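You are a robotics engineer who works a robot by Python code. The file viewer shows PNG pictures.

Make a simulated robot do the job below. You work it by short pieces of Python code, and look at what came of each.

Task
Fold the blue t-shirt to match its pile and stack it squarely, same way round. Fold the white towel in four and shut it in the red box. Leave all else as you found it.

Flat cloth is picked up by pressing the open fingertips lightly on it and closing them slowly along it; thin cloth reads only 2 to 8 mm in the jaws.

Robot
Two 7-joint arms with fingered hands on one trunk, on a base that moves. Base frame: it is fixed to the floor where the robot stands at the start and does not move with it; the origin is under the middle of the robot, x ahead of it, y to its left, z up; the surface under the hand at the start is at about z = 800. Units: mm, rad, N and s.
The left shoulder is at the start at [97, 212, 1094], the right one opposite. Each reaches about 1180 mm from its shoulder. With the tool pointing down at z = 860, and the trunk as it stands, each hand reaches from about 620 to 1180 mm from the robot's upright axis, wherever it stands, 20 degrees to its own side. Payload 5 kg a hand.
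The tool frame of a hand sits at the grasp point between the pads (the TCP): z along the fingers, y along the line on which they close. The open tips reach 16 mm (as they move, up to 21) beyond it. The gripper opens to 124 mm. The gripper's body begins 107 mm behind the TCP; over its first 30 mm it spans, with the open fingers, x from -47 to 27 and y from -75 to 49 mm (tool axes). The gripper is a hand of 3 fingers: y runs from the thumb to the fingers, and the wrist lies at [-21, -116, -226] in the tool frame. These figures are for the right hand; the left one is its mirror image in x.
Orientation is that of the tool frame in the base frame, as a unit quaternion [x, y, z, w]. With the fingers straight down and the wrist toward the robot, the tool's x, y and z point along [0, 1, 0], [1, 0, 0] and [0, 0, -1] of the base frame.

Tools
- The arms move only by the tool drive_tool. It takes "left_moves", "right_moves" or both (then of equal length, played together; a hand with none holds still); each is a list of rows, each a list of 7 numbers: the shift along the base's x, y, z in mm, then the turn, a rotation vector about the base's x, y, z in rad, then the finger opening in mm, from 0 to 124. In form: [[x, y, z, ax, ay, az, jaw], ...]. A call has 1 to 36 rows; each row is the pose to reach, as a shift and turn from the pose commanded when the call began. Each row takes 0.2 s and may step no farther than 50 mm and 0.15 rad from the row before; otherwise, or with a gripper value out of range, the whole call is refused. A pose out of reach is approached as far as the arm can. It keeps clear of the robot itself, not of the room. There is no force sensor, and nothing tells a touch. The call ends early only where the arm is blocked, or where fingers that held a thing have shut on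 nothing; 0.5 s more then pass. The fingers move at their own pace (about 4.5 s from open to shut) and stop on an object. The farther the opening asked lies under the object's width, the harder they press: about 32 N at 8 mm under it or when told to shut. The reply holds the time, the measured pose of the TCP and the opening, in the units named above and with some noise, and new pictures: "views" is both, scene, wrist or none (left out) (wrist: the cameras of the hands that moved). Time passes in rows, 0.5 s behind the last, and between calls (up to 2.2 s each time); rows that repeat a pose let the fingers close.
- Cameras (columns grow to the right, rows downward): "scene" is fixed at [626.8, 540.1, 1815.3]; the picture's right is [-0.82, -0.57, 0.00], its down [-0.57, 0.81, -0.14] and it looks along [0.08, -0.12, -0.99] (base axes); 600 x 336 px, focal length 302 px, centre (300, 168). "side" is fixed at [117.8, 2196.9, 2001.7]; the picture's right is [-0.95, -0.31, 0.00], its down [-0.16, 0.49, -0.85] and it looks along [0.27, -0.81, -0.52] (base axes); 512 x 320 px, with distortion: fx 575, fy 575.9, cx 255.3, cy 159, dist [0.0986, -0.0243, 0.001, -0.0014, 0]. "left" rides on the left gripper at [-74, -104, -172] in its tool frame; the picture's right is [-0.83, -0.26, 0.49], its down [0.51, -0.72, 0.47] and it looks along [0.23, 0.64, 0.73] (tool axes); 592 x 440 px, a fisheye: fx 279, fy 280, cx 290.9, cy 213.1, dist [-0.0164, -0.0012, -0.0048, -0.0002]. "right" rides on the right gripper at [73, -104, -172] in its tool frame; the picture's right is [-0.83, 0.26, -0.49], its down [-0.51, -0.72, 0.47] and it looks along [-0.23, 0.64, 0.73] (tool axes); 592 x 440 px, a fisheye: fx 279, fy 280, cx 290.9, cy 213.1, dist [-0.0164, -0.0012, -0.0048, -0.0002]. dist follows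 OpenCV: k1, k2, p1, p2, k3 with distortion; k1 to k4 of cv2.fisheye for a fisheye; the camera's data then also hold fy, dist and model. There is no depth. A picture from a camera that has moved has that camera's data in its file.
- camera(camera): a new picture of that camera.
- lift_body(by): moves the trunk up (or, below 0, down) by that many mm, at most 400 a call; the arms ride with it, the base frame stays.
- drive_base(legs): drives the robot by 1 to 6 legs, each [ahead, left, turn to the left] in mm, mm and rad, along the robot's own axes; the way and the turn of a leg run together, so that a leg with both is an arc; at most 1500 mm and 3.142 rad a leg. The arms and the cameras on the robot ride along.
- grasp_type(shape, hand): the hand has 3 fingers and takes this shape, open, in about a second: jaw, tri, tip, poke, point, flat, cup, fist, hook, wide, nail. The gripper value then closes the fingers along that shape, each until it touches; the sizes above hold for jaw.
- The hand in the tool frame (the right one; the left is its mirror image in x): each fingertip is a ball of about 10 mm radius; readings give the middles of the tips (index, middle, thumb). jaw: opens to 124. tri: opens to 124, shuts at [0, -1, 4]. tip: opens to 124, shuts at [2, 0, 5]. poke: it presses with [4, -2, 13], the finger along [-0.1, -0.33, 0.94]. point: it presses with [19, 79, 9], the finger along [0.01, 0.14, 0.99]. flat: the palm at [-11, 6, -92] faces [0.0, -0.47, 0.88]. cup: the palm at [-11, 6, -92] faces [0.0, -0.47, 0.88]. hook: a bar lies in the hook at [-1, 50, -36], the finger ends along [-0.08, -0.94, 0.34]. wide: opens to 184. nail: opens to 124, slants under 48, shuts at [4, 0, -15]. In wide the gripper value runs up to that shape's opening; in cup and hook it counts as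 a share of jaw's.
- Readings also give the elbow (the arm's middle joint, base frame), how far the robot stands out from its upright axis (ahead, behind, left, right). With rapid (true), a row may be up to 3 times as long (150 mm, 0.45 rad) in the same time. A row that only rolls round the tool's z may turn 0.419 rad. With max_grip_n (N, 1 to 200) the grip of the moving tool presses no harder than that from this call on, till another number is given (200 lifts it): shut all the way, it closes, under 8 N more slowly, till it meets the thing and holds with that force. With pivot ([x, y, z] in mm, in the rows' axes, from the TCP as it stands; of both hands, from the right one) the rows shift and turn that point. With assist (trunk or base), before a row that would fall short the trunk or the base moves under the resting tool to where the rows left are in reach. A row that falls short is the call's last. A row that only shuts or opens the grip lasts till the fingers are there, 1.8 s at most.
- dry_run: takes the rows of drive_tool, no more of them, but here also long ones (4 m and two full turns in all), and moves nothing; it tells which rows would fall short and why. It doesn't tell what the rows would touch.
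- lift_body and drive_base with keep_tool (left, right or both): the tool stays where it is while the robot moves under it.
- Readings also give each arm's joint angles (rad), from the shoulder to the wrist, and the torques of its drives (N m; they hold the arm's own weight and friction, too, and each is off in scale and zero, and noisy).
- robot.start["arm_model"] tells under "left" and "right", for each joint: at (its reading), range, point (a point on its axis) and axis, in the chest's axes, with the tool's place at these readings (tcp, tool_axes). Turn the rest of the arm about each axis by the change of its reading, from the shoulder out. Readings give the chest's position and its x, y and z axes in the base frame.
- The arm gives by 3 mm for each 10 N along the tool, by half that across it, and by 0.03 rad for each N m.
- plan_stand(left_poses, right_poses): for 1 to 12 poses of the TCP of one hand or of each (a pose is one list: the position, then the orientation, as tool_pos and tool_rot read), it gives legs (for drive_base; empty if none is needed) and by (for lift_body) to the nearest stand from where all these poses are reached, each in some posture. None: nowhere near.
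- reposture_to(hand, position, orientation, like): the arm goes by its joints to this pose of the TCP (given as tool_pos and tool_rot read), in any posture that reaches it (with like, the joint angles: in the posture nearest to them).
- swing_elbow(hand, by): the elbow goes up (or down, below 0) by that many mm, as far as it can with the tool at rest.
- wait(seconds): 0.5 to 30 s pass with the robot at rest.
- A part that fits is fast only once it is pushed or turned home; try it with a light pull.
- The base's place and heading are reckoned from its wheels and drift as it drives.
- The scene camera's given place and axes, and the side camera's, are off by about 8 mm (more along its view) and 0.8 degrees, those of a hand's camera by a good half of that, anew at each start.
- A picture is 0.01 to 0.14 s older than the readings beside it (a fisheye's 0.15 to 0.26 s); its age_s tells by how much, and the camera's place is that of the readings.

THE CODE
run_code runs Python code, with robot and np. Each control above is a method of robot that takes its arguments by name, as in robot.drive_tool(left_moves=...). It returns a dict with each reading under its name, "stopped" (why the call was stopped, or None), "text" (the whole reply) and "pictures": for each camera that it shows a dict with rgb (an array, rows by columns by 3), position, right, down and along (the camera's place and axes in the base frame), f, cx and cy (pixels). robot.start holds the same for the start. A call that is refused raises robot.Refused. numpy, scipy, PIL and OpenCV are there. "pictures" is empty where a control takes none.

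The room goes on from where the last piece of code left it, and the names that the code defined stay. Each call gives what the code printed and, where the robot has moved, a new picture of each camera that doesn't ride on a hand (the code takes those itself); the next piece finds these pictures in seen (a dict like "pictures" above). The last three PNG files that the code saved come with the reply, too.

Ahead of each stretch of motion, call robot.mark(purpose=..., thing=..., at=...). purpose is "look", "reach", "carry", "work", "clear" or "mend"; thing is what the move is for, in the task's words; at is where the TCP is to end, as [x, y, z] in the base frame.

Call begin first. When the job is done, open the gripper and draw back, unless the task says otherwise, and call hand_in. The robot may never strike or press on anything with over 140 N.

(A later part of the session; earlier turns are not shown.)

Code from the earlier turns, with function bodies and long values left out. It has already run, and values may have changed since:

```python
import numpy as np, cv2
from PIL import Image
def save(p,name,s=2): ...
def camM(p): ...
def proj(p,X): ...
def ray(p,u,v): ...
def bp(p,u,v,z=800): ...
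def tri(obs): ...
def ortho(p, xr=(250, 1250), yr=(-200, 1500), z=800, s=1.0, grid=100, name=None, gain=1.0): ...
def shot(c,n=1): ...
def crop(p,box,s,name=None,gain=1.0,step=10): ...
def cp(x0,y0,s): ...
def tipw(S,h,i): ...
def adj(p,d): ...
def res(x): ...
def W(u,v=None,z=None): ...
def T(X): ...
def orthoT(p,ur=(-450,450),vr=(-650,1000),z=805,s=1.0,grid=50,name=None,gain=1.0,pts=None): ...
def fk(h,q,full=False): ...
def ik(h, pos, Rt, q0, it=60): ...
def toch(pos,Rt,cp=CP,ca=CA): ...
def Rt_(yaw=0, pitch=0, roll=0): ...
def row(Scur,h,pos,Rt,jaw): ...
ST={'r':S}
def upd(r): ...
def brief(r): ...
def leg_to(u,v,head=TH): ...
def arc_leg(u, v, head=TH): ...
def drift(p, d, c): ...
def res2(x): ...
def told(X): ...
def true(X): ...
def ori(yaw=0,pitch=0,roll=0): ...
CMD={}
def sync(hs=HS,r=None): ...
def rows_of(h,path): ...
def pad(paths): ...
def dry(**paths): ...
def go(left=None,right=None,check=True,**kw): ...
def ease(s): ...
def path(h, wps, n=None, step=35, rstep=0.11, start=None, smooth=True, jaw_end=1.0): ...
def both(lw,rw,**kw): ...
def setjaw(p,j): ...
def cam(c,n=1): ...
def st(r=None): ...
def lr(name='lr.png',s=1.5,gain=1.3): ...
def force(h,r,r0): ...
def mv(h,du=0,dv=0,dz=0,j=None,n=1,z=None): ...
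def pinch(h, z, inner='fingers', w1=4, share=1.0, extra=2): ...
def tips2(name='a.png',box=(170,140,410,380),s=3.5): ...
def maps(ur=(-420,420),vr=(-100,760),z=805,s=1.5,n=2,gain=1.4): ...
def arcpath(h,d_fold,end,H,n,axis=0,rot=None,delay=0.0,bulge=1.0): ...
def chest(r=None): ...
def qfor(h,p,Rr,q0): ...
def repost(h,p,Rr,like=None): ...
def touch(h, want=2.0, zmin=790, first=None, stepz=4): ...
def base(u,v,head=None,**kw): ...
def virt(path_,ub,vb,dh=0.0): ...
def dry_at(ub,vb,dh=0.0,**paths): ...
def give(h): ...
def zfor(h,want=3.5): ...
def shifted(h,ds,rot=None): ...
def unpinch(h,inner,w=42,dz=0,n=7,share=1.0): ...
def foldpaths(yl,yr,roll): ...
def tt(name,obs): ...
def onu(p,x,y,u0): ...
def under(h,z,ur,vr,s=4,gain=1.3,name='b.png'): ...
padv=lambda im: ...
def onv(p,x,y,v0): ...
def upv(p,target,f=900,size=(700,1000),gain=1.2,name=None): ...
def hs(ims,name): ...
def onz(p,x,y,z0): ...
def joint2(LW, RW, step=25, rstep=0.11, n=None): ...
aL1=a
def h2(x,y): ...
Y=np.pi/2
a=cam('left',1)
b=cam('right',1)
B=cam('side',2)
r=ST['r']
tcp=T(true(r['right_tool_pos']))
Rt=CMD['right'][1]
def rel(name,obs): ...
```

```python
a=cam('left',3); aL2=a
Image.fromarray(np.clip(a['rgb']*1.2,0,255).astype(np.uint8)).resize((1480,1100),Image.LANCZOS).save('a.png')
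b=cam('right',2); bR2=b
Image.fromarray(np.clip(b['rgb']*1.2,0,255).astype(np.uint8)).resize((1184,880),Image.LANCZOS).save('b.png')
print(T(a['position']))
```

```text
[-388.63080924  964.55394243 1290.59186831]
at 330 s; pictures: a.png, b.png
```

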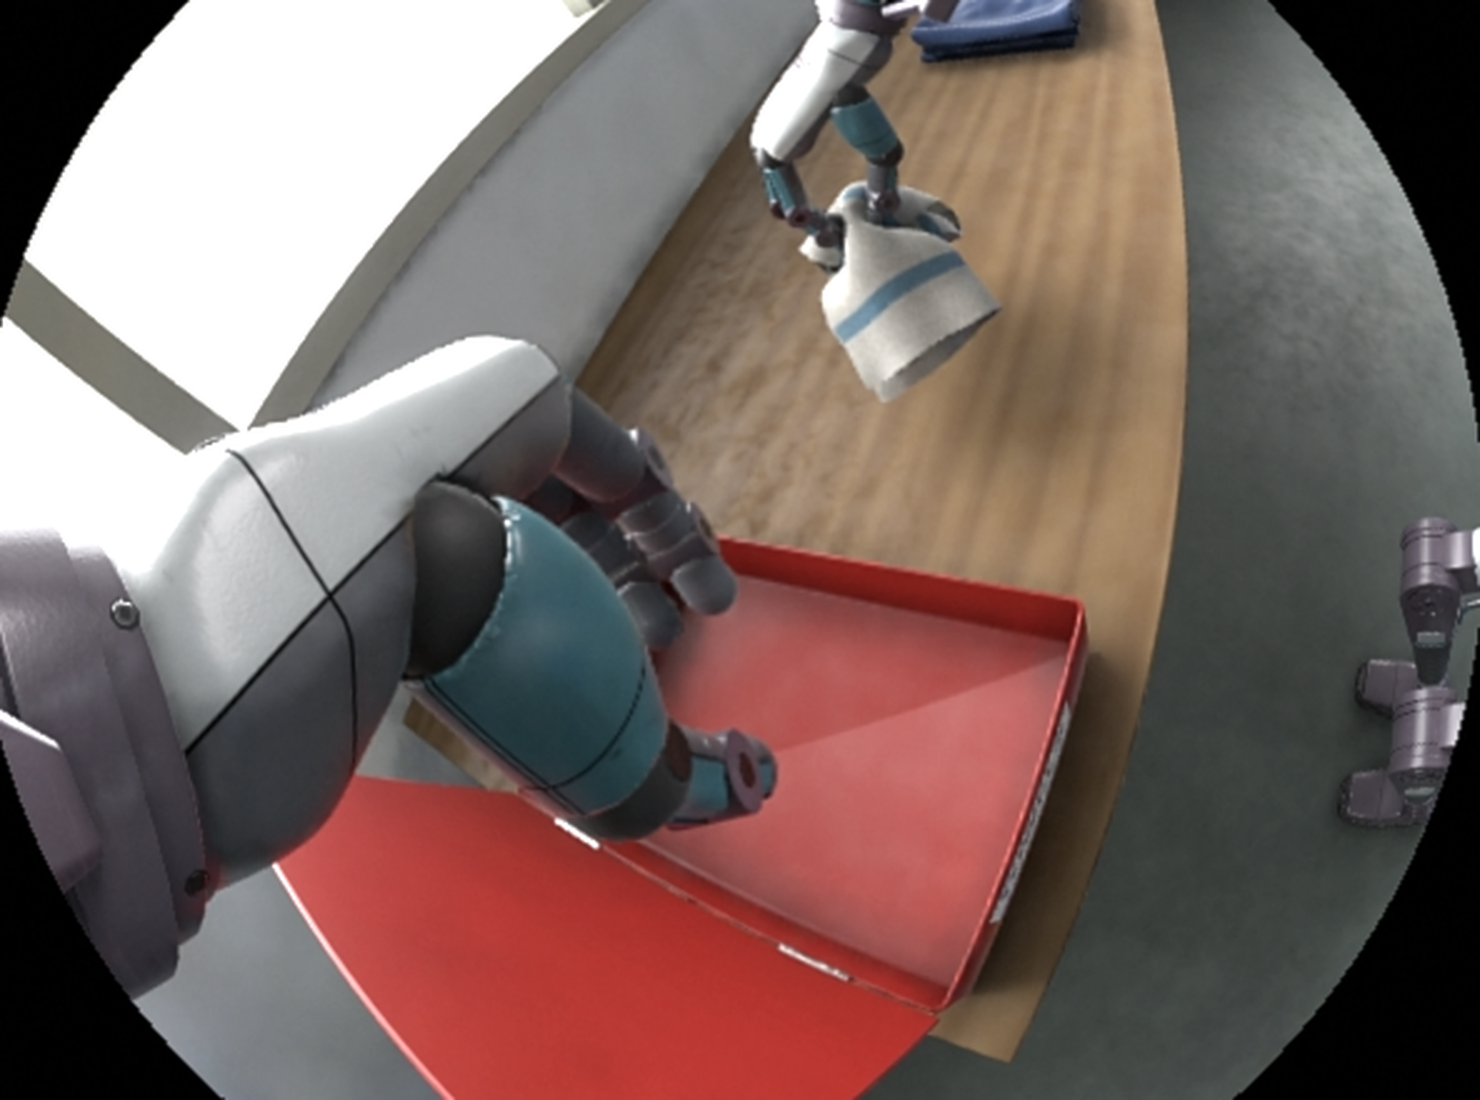

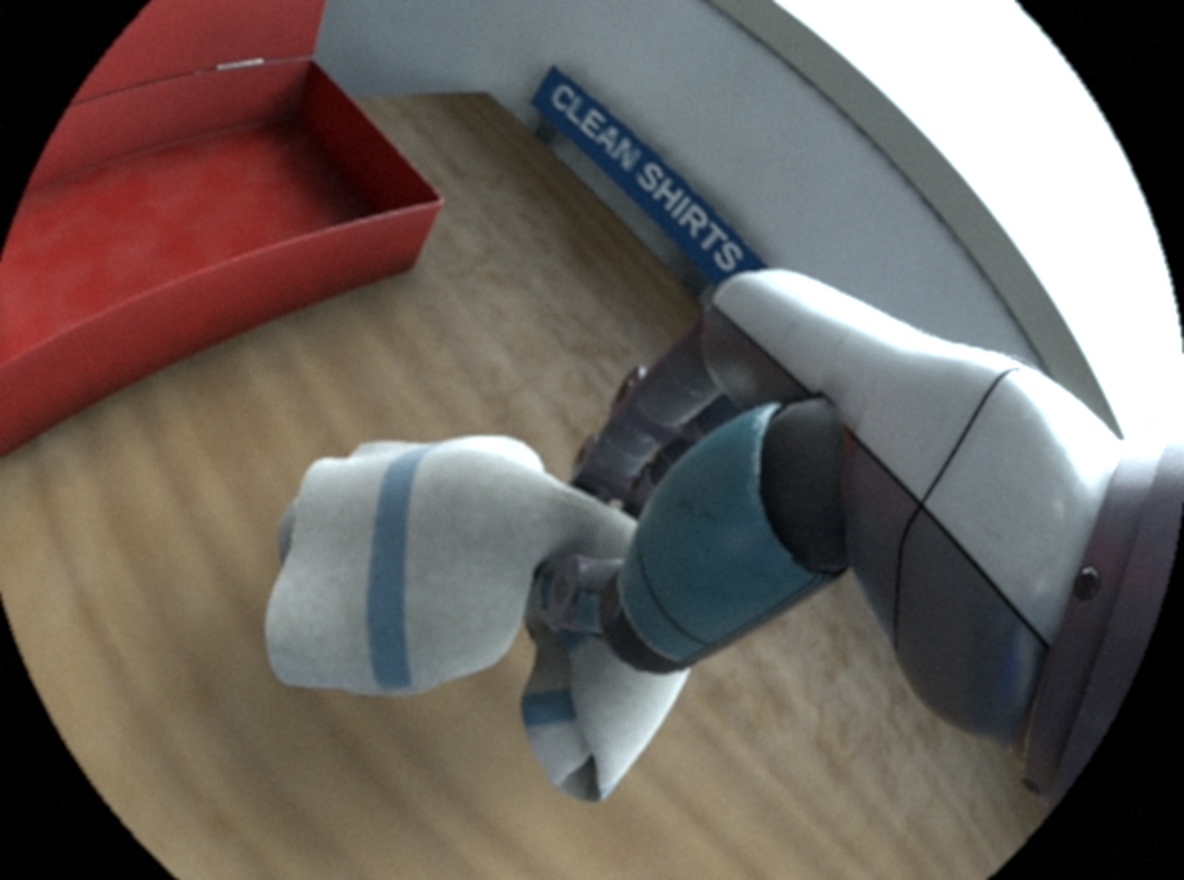

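```python
def h25(x,y): return (x/2.5-0.3,y/2.5-0.3)
tt('far right top',[(aL1,*h2(586,368)),(bR2,*h2(442,199))])
tt('near right top',[(aL1,*h2(812,876)),(aL2,*h25(1083,601))])
tt('far hinge',[(aL2,*h25(577,832)),(bR2,*h2(240,64))])
for z in (880,886,892):
    print(z,'nr',onz(aL2,*h25(1083,601),z),'nl',onz(aL2,*h25(945,1010),z),'lid near base',onz(aL2,*h25(938,1020),z),'lid far base',onz(aL2,*h25(520,792),z),'R far left',onz(bR2,*h2(313,58),z),'R far right',onz(bR2,*h2(442,199),z))
print('near bottom corners',onz(aL2,*h25(1086,650),804),onz(aL2,*h25(970,993),804),'table corner',onz(aL2,*h25(1012,1062),804))
print('lid near edge',[onu(aL2,*h25(*q),-328).tolist() for q in [(938,1020),(895,1063),(855,1099)]])
print('lid far edge',[onu(aL2,*h25(*q),46).tolist() for q in [(520,792),(440,785),(360,777)]])
print('lid far edge R',[onu(bR2,*h2(*q),46).tolist() for q in [(313,58),(326,2)]])
for z in (1100,1120,1140): print(z,'lid top edge',[onz(aL2,*h25(*q),z).tolist() for q in [(273,865),(350,980),(450,1098)]])
```

```text
far right top [ 47. 809. 883.] [2.9 2.9]
near right top [-326.  806.  885.] [0.4 0.4]
far hinge [ -36. 1062.  887.] [3.7 3.7]
880 nr [-326.  803.  880.] nl [-328. 1059.  880.] lid near base [-327. 1067.  880.] lid far base [  52. 1063.  880.] R far left [  47. 1067.  880.] R far right [ 47. 812. 880.]
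886 nr [-327.  806.  886.] nl [-329. 1058.  886.] lid near base [-328. 1065.  886.] lid far base [  46. 1062.  886.] R far left [  40. 1055.  886.] R far right [ 40. 806. 886.]
892 nr [-328.  808.  892.] nl [-330. 1057.  892.] lid near base [-329. 1064.  892.] lid far base [  39. 1060.  892.] R far left [  33. 1043.  892.] R far right [ 33. 800. 892.]
near bottom corners [-325.  810.  804.] [-328. 1060.  804.] table corner [-377. 1096.  804.]
lid near edge [[-328.0, 1066.0, 885.0], [-328.0, 1079.0, 949.0], [-328.0, 1088.0, 994.0]]
lid far edge [[46.0, 1062.0, 886.0], [46.0, 1076.0, 965.0], [46.0, 1089.0, 1034.0]]
lid far edge R [[46.0, 1065.0, 881.0], [46.0, 1077.0, 943.0]]
1100 lid top edge [[-3.0, 1152.0, 1100.0], [-123.0, 1150.0, 1100.0], [-214.0, 1148.0, 1100.0]]
1120 lid top edge [[-43.0, 1132.0, 1120.0], [-151.0, 1130.0, 1120.0], [-232.0, 1128.0, 1120.0]]
1140 lid top edge [[-84.0, 1113.0, 1140.0], [-179.0, 1111.0, 1140.0], [-250.0, 1109.0, 1140.0]]
at 330 s; pictures: none, as the robot has not moved
```

```python
robot.mark(purpose='carry',thing='white towel',at=W(-140,934,832).tolist())
RW=[((-125,640,1025),ori(0.85,0.02,0),0),((-135,800,1040),ori(1.35,0.02,0),0),((-140,934,1030),ori(Y,0.025,0),0),((-140,934,965),ori(Y,0.025,0),0)]
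LW=[((-300,985,1180),ori(-0.8,0,0),40),((-335,1040,1195),ori(-0.8,0,0),36),((-335,1040,1195),ori(-0.8,0,0),36),((-335,1040,1195),ori(-0.8,0,0),36)]
P=joint2(LW,RW,step=26,rstep=0.09); print(len(P['left']))
full=dict(left=P['left'],right=P['right']+path('right',[((-140,934,826),ori(Y,0.025,0),0)],start=P['right'][-1]))
if dry(**full):
    go(check=False,**P); st()
    a,b=lr(gain=1.1)
```

```text
23
t 335.2 
  left at [-334.6 1040.2 1195.3] cmd [-335. 1040. 1195.] w 36.1 tq [18.69, -13.09, 16.73, -4.19, 0.36, 1.05, 0.21] tips [[-8.5, 26.6, 4.7], [14.1, 28.3, 4.8], [0.0, -27.4, 2.8]]
  right at [-139.1  932.8  964. ] cmd [-140.  934.  965.] w 12.9 tq [45.57, -0.99, 19.67, 1.01, 0.76, 1.03, -0.06] tips [[6.9, 20.0, 4.7], [-14.1, 14.0, 3.5], [11.8, -12.8, 2.5]]
at 336 s; pictures: scene, side, lr.png
```

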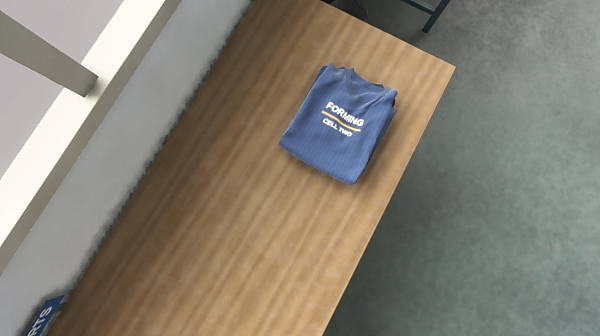

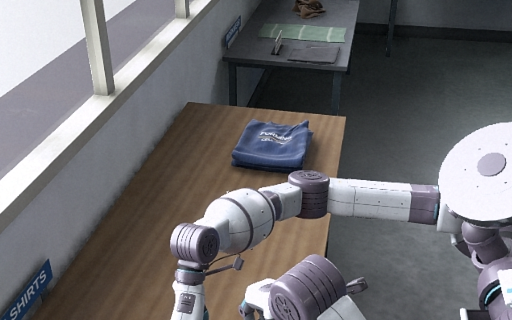

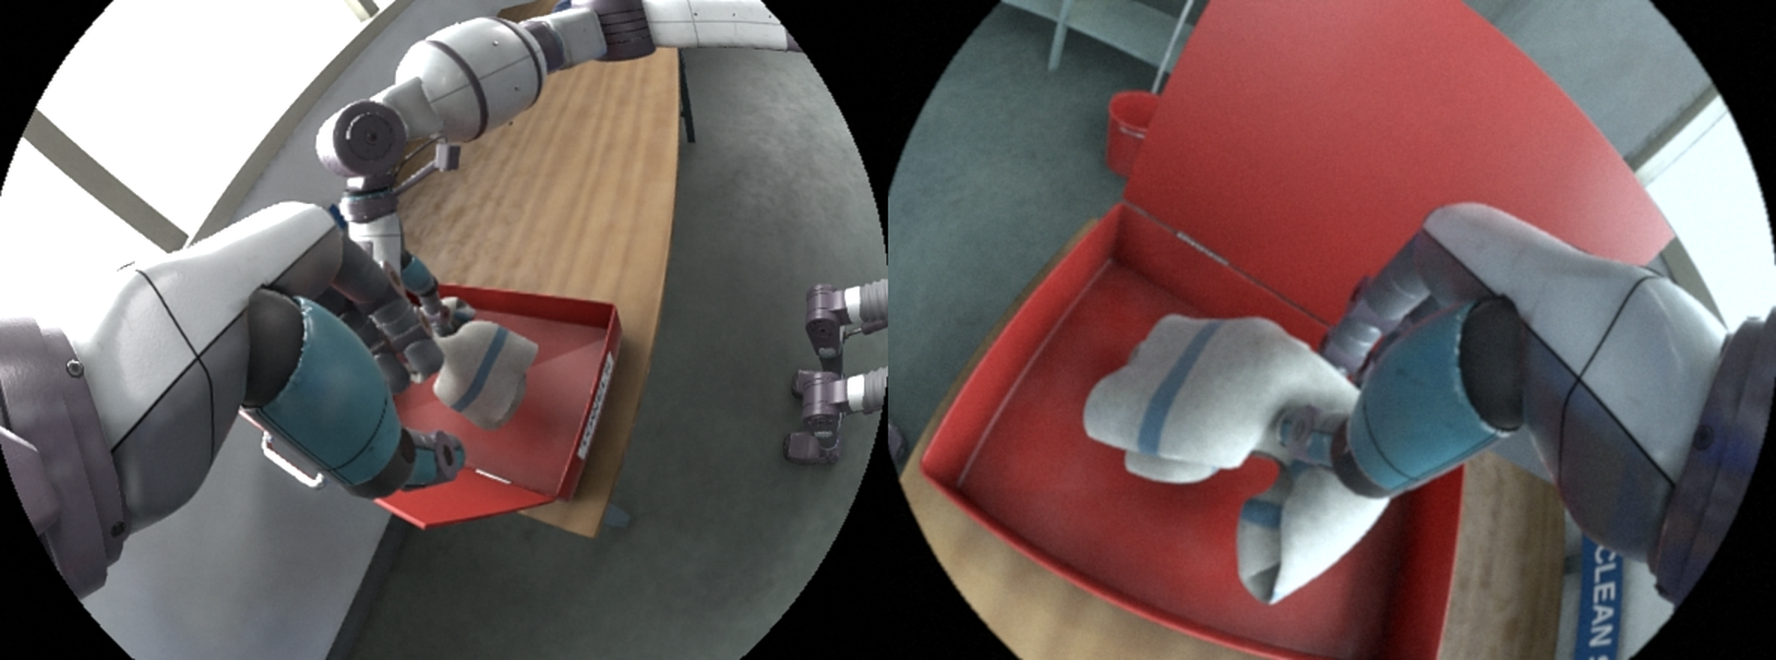

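```python
Rk=ori(Y,0.025,0)
go(right=path('right',[((-160,934,908),Rk,0),((-142,934,858),Rk,0),((-137,934,834),Rk,0)],step=16)); print(give('right')); st()
a,b=lr(gain=1.1)
```

```text
4.899999999999977
t 338.9 
  left at [-335.7 1039.8 1195.8] cmd [-335. 1040. 1195.] w 36.1 tq [18.23, -12.1, 15.99, -3.27, 0.29, 1.2, 0.23] tips [[-8.5, 26.6, 4.7], [14.1, 28.3, 4.8], [0.0, -27.4, 2.8]]
  right at [-136.9  933.3  838.9] cmd [-137.  934.  834.] w 12.9 tq [38.8, -1.42, 13.26, 1.07, -0.12, -0.02, -0.16] tips [[6.9, 20.0, 4.7], [-14.8, 12.7, 2.3], [11.8, -12.8, 2.5]]
at 339 s; pictures: scene, side, lr.png
```

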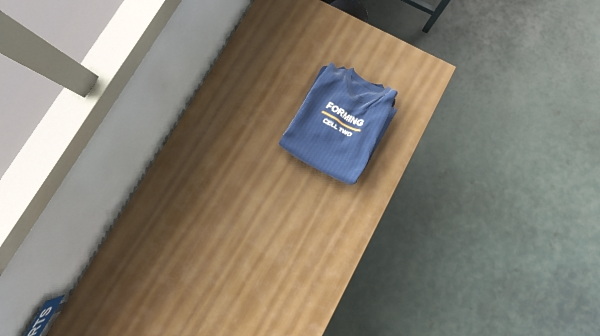

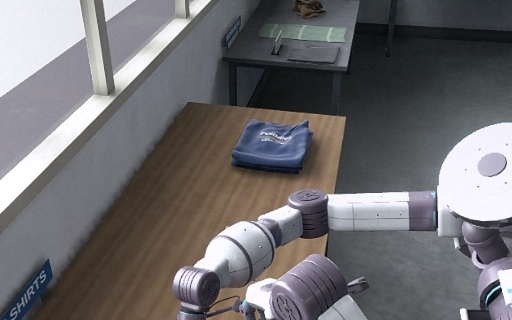

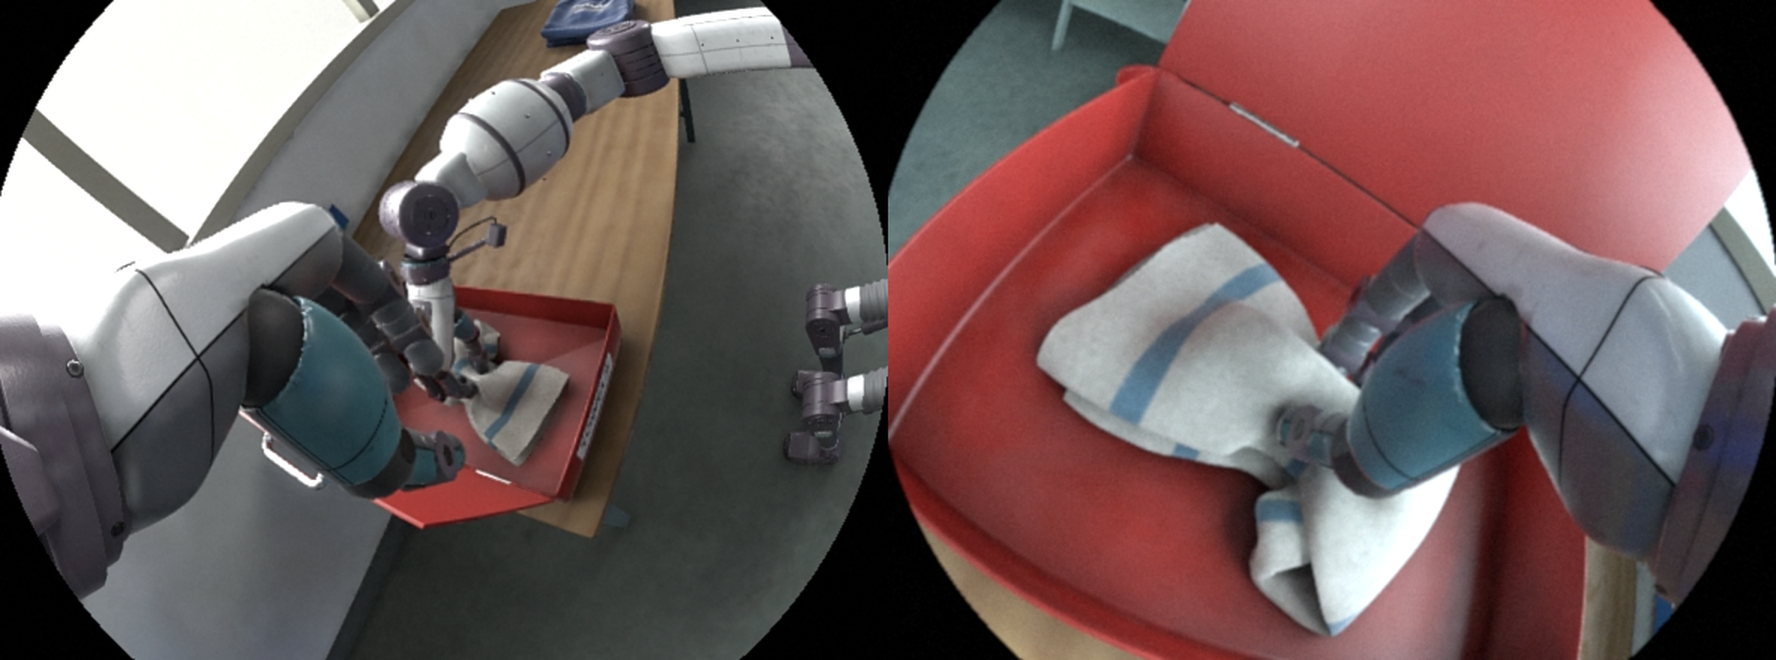

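```python
a=cam('left',3); b=cam('right',3)
hs([crop(a,(270,190,400,320),6.5,None,gain=1.3),crop(b,(190,230,420,440),4.3,None,gain=1.2)],'a.png')
orthoT(b,(-340,60),(800,1070),z=815,s=2.6,grid=20,gain=1.2,name='b.png',pts=[T(true(tipw(ST['r'],'right',i))) for i in range(3)]);
```

```text
at 340 s; pictures: a.png, b.png
```

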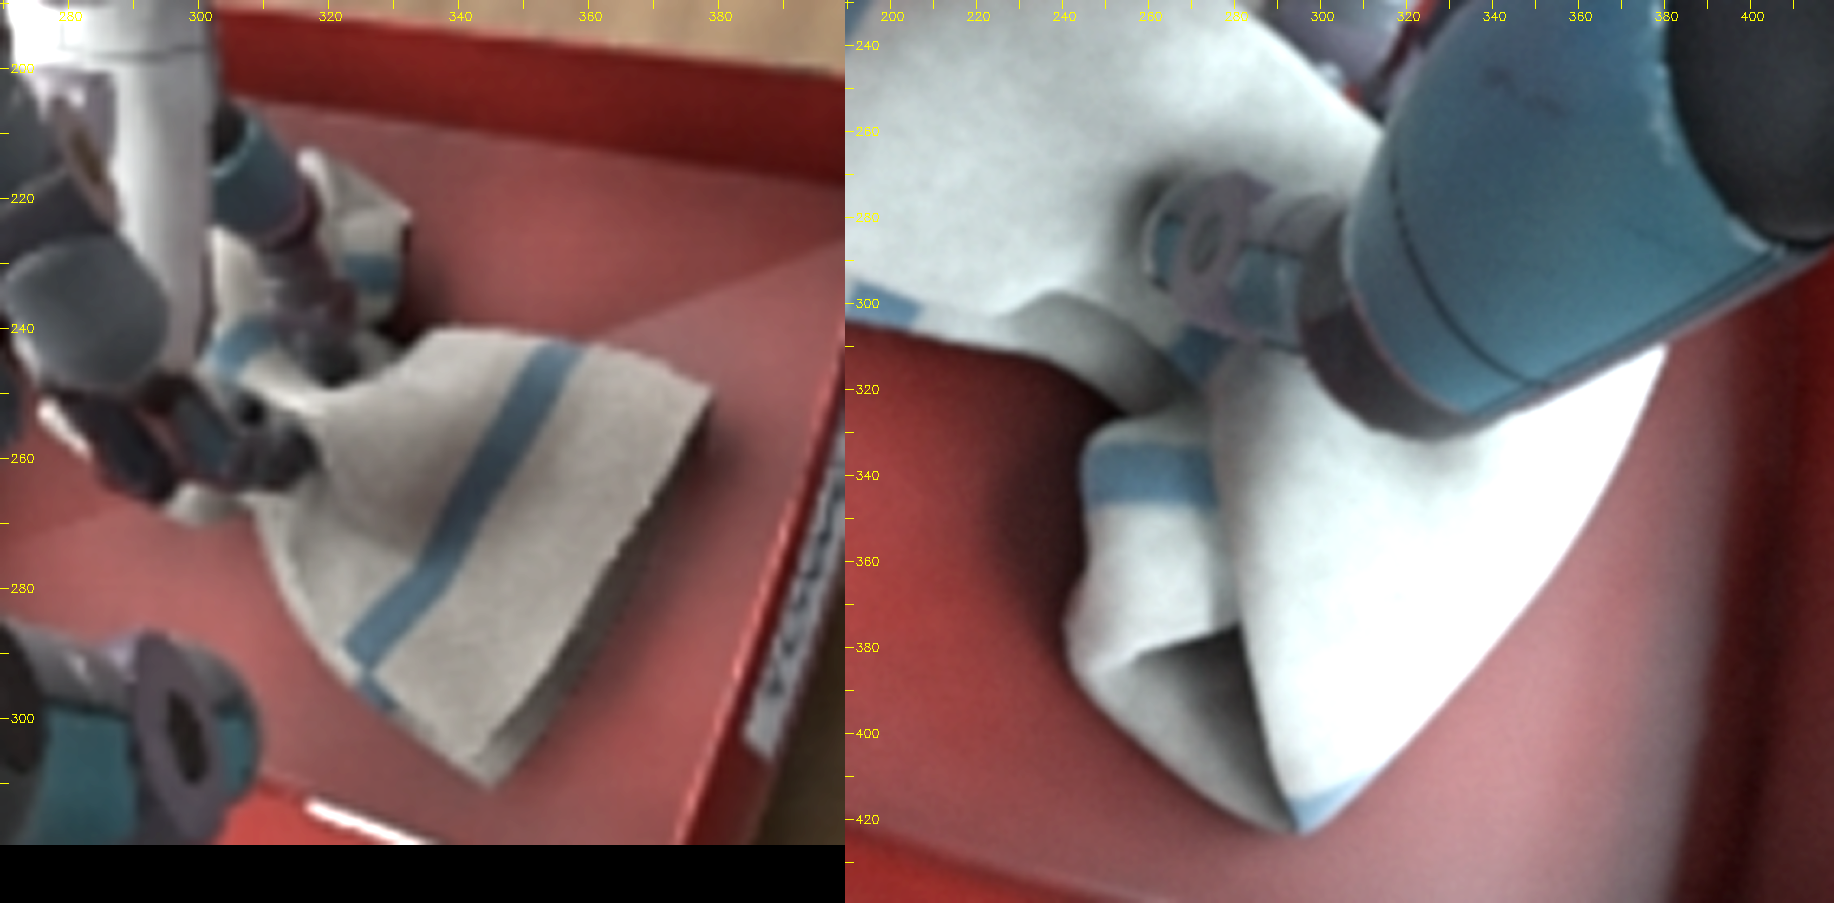

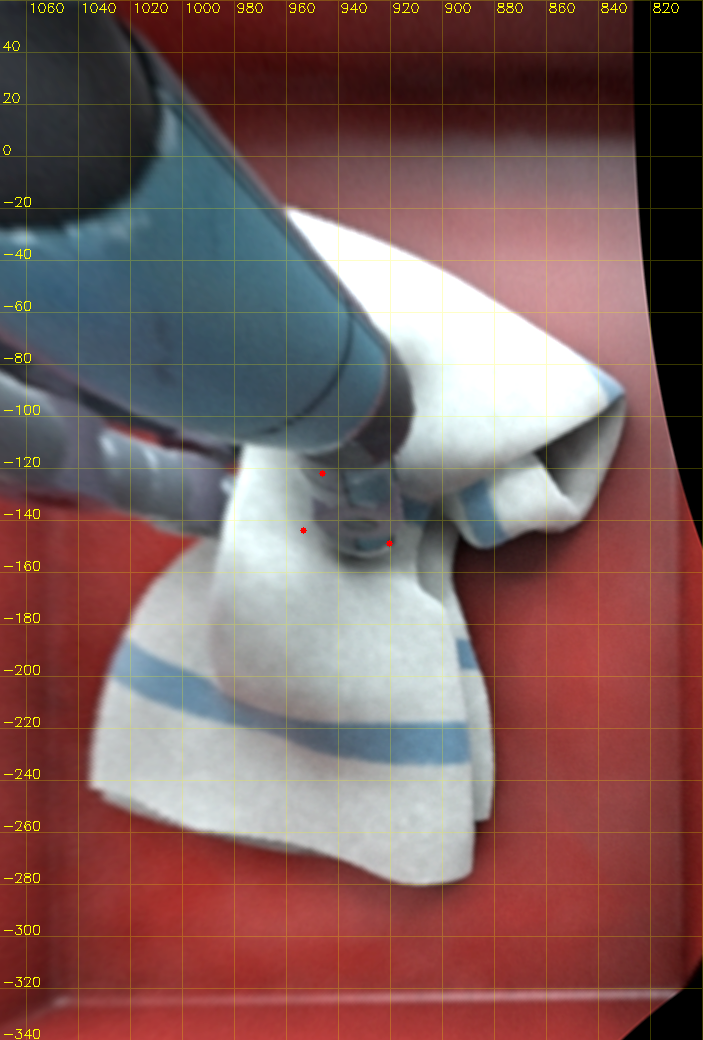

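```python
robot.mark(purpose='mend',thing='white towel',at=W(-170,934,834).tolist())
go(right=path('right',[((-142,936,856),Rk,0),((-168,942,852),ori(Y+0.05,0.025,0),0),((-172,942,836),ori(Y+0.08,0.025,0),0)],step=10)); print(give('right')); st()
a=cam('left',2); b=cam('right',2)
hs([crop(a,(270,190,400,320),6.5,None,gain=1.3),crop(b,(190,230,420,440),4.3,None,gain=1.2)],'a.png')
orthoT(b,(-340,60),(800,1070),z=815,s=2.6,grid=20,gain=1.2,name='b.png',pts=[T(true(tipw(ST['r'],'right',i))) for i in range(3)]);
```

```text
1.8999999999999773
t 342.3 
  left at [-335.4 1039.7 1195.6] cmd [-335. 1040. 1195.] w 36.1 tq [18.2, -12.86, 16.2, -4.16, 0.32, 1.03, 0.15] tips [[-8.5, 26.6, 4.7], [14.1, 28.3, 4.8], [0.0, -27.4, 2.8]]
  right at [-171.6  941.3  837.9] cmd [-172.  942.  836.] w 12.5 tq [40.14, -2.25, 15.89, 1.8, 0.3, 0.6, -0.07] tips [[7.9, 18.6, 5.0], [-14.8, 12.7, 2.3], [11.8, -12.8, 2.5]]
at 342 s; pictures: scene, side, a.png, b.png
```

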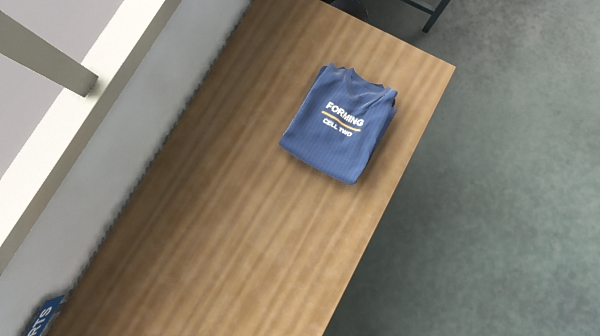

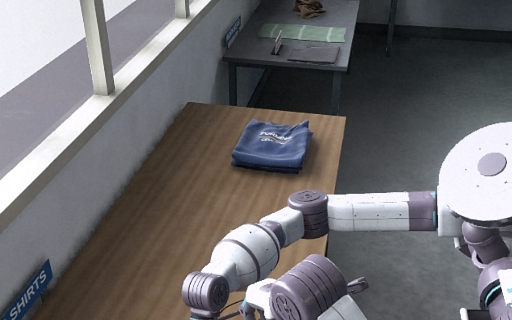

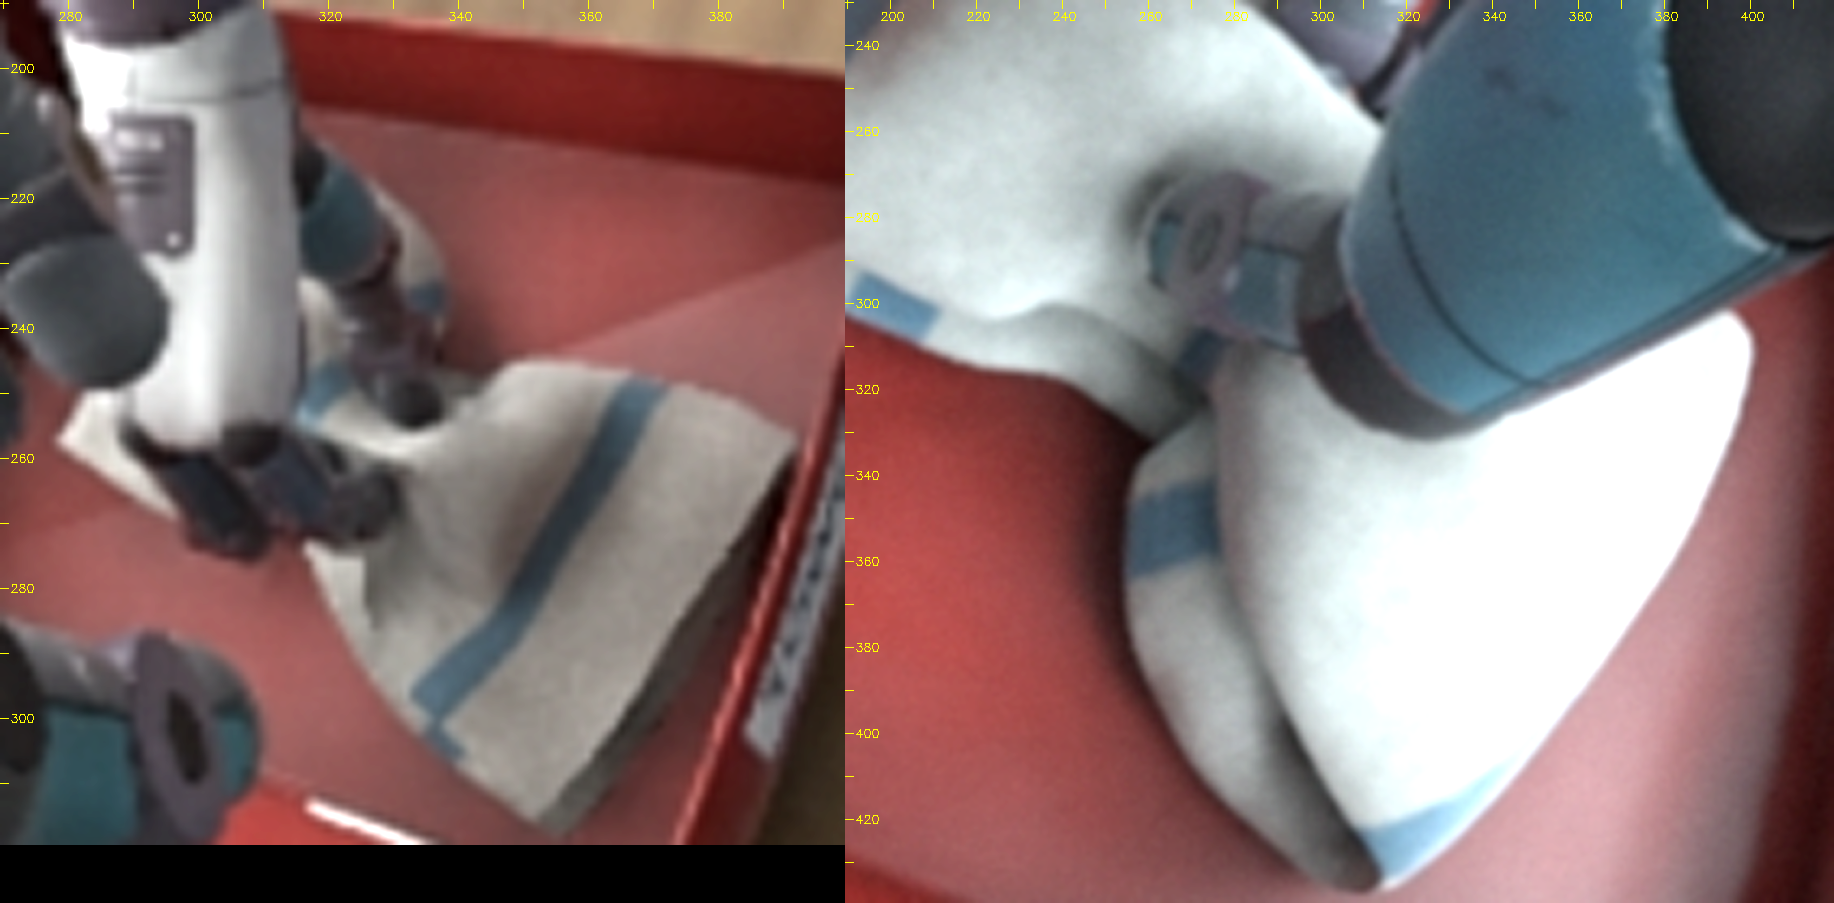

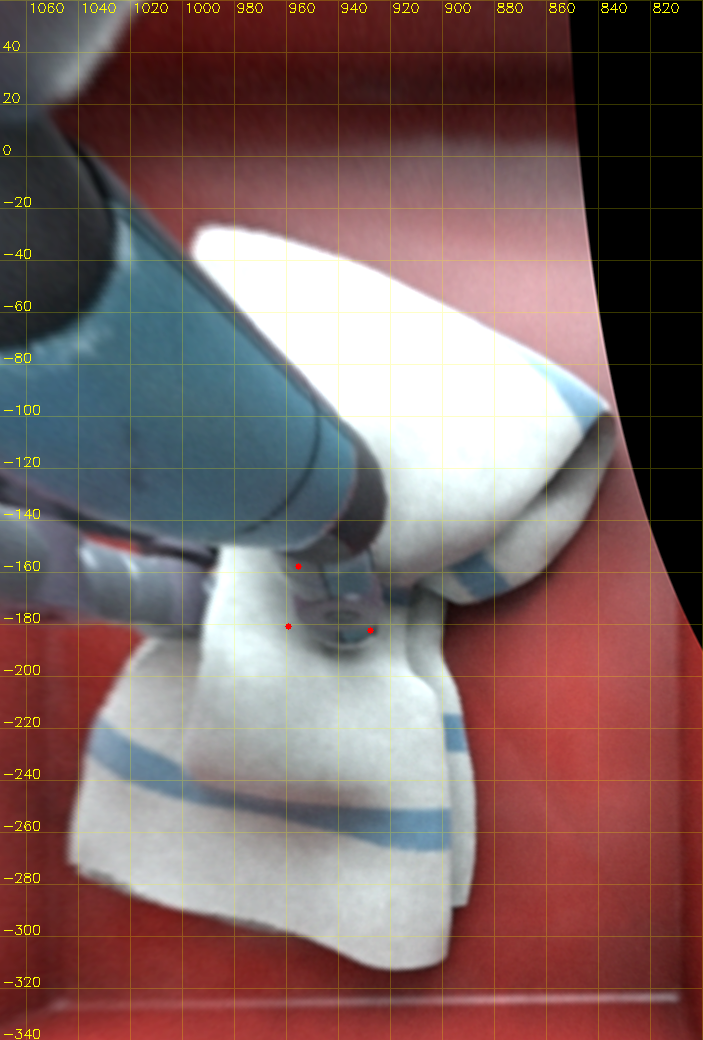

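```python
robot.mark(purpose='clear',thing='white towel',at=W(-172,935,930).tolist())
p,Rk,_=CMD['right']; rows=[]
ws=np.arange(18,84,5.0)
for k,w in enumerate(ws):
    s=(k+1)/len(ws); rows.append((p+np.array([0,-6*s,-5*s]),Rk,float(w)))
go(right=rows+[rows[-1]],check=False); print(give('right')); st()
a=cam('left',2); b=cam('right',2)
hs([crop(a,(270,190,400,320),6.5,None,gain=1.3),crop(b,(120,130,440,440),3,None,gain=1.2)],'a.png')
orthoT(b,(-340,60),(800,1070),z=820,s=2.6,grid=20,gain=1.2,name='b.png',pts=[T(true(tipw(ST['r'],'right',i))) for i in range(3)]);
```

```text
-0.39999999999997726
t 346.9 
  left at [-335.  1039.9 1195.1] cmd [-335. 1040. 1195.] w 36.1 tq [19.78, -13.41, 15.43, -4.22, 0.24, 1.15, 0.21] tips [[-8.5, 26.6, 4.7], [14.1, 28.3, 4.8], [0.0, -27.4, 2.8]]
  right at [-171.9  935.1  830.6] cmd [-172.  936.  831.] w 85.9 tq [42.86, -3.34, 18.06, 2.25, 0.65, 0.59, 0.04] tips [[9.3, 53.0, 4.1], [-14.9, 53.4, 4.7], [-0.5, -52.0, 3.6]]
at 347 s; pictures: scene, side, a.png, b.png
```

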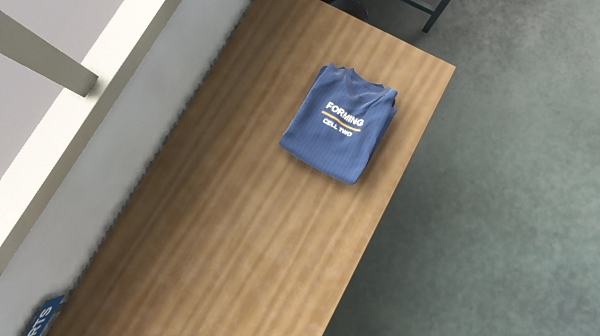

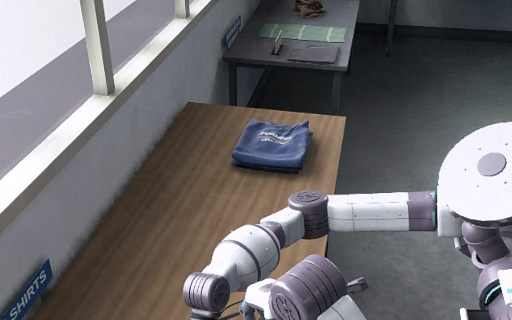

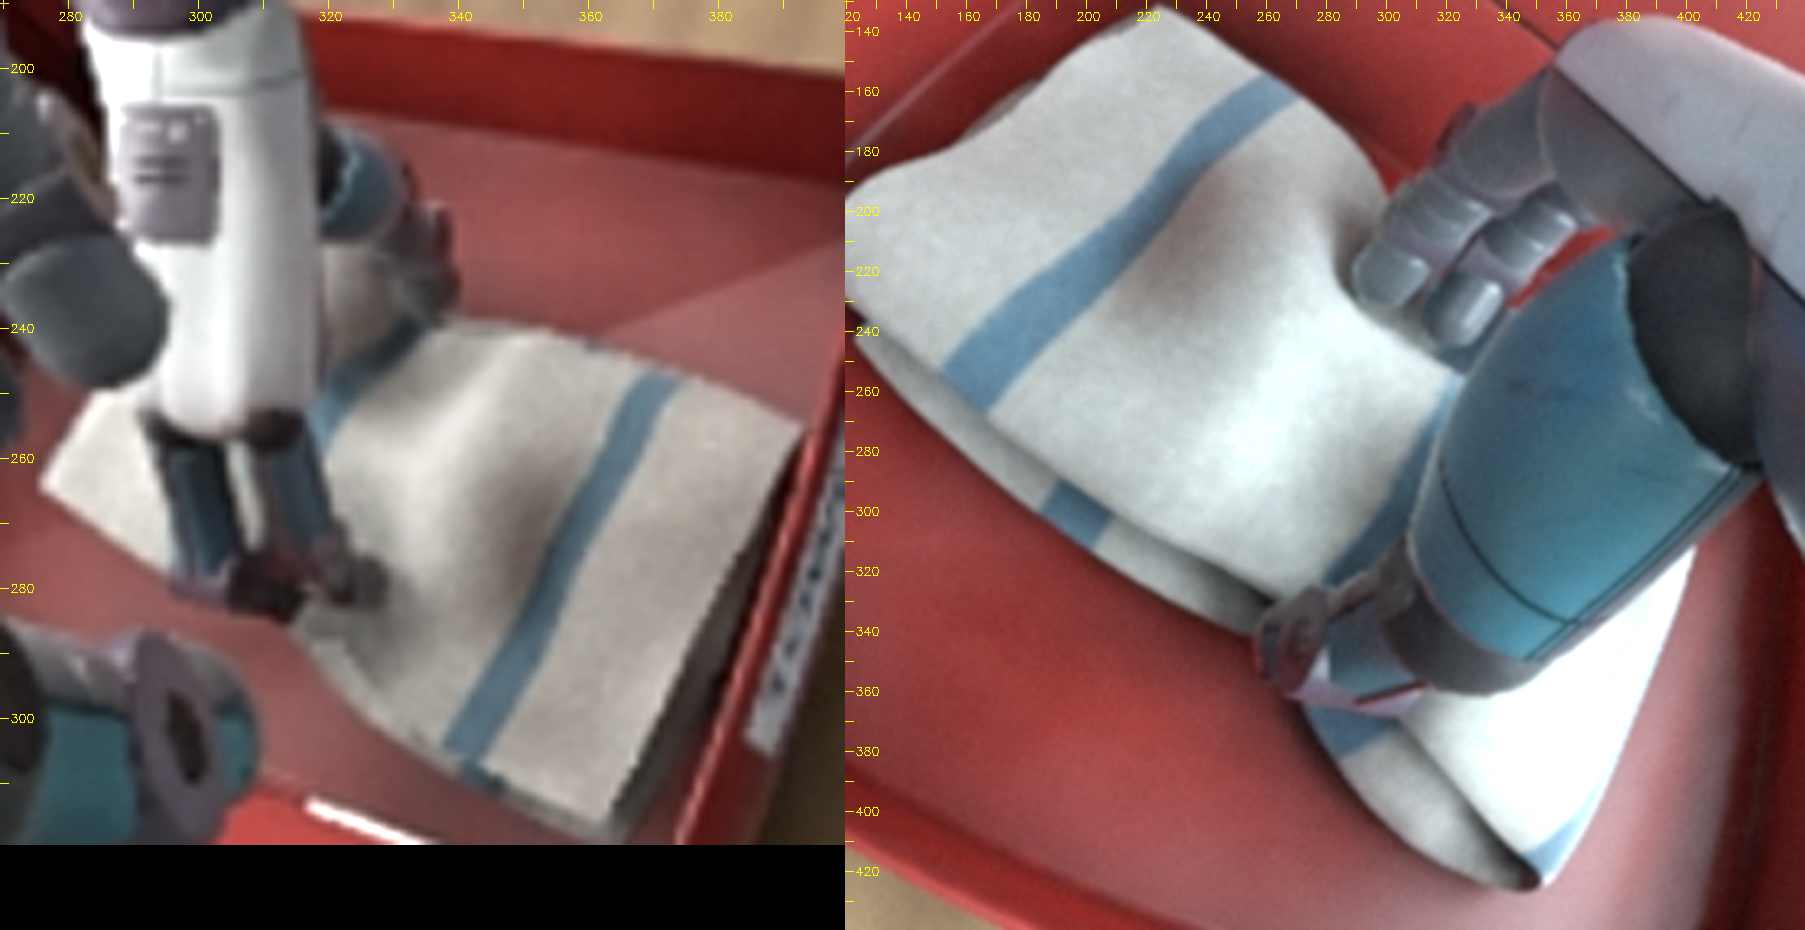

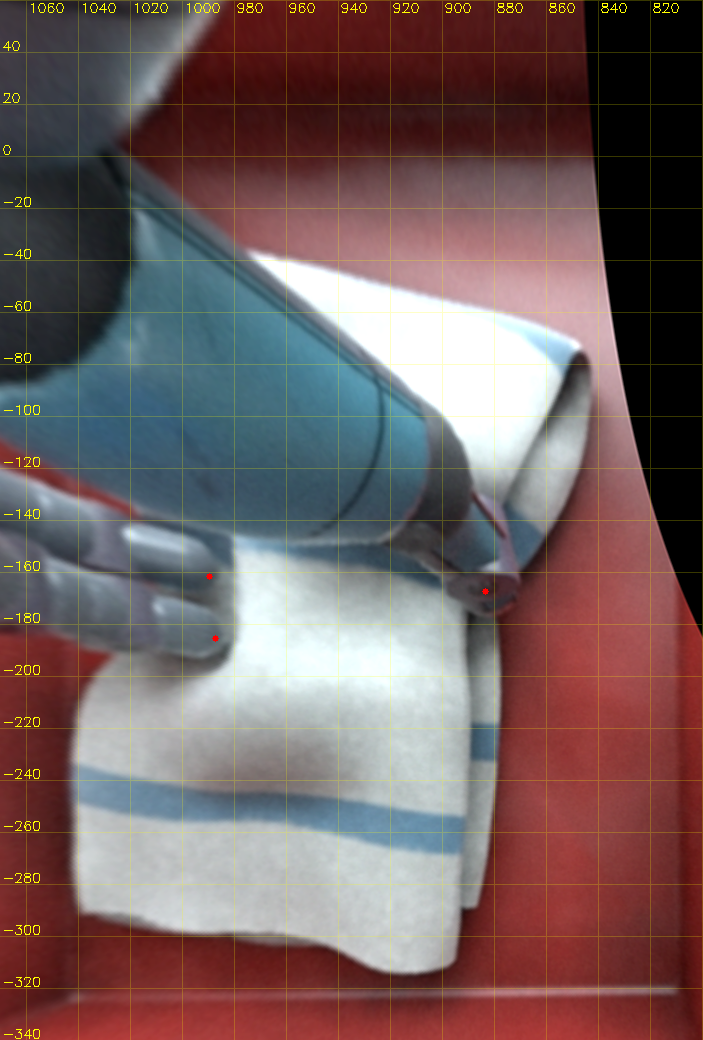

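```python
robot.mark(purpose='clear',thing='white towel',at=W(-160,880,975).tolist())
go(right=path('right',[((-172,936,915),Rk,84),((-160,880,975),ori(Y,0,0),80)],step=28)); st()
a=cam('left',3); b=cam('right',3); aL3,bR3=a,b
hs([crop(a,(250,185,410,335),6,None,gain=1.3),crop(b,(130,130,420,400),3.3,None,gain=1.2)],'a.png')
hs([orthoT(a,(-340,60),(800,1070),z=828,s=2.4,grid=20,gain=1.3),orthoT(b,(-340,60),(800,1070),z=822,s=2.4,grid=20,gain=1.2)],'b.png')
```

```text
t 348.9 
  left at [-335.2 1039.7 1195.2] cmd [-335. 1040. 1195.] w 36.1 tq [17.31, -13.07, 15.52, -3.94, 0.14, 0.96, 0.18] tips [[-8.5, 26.6, 4.7], [14.1, 28.3, 4.8], [0.0, -27.4, 2.8]]
  right at [-160.3  878.8  974.4] cmd [-160.  880.  975.] w 81.3 tq [44.6, -1.09, 19.5, -0.8, 0.67, 0.92, 0.01] tips [[9.1, 50.9, 4.8], [-15.3, 49.9, 4.9], [0.1, -51.0, 3.6]]
at 349 s; pictures: scene, side, a.png, b.png
```

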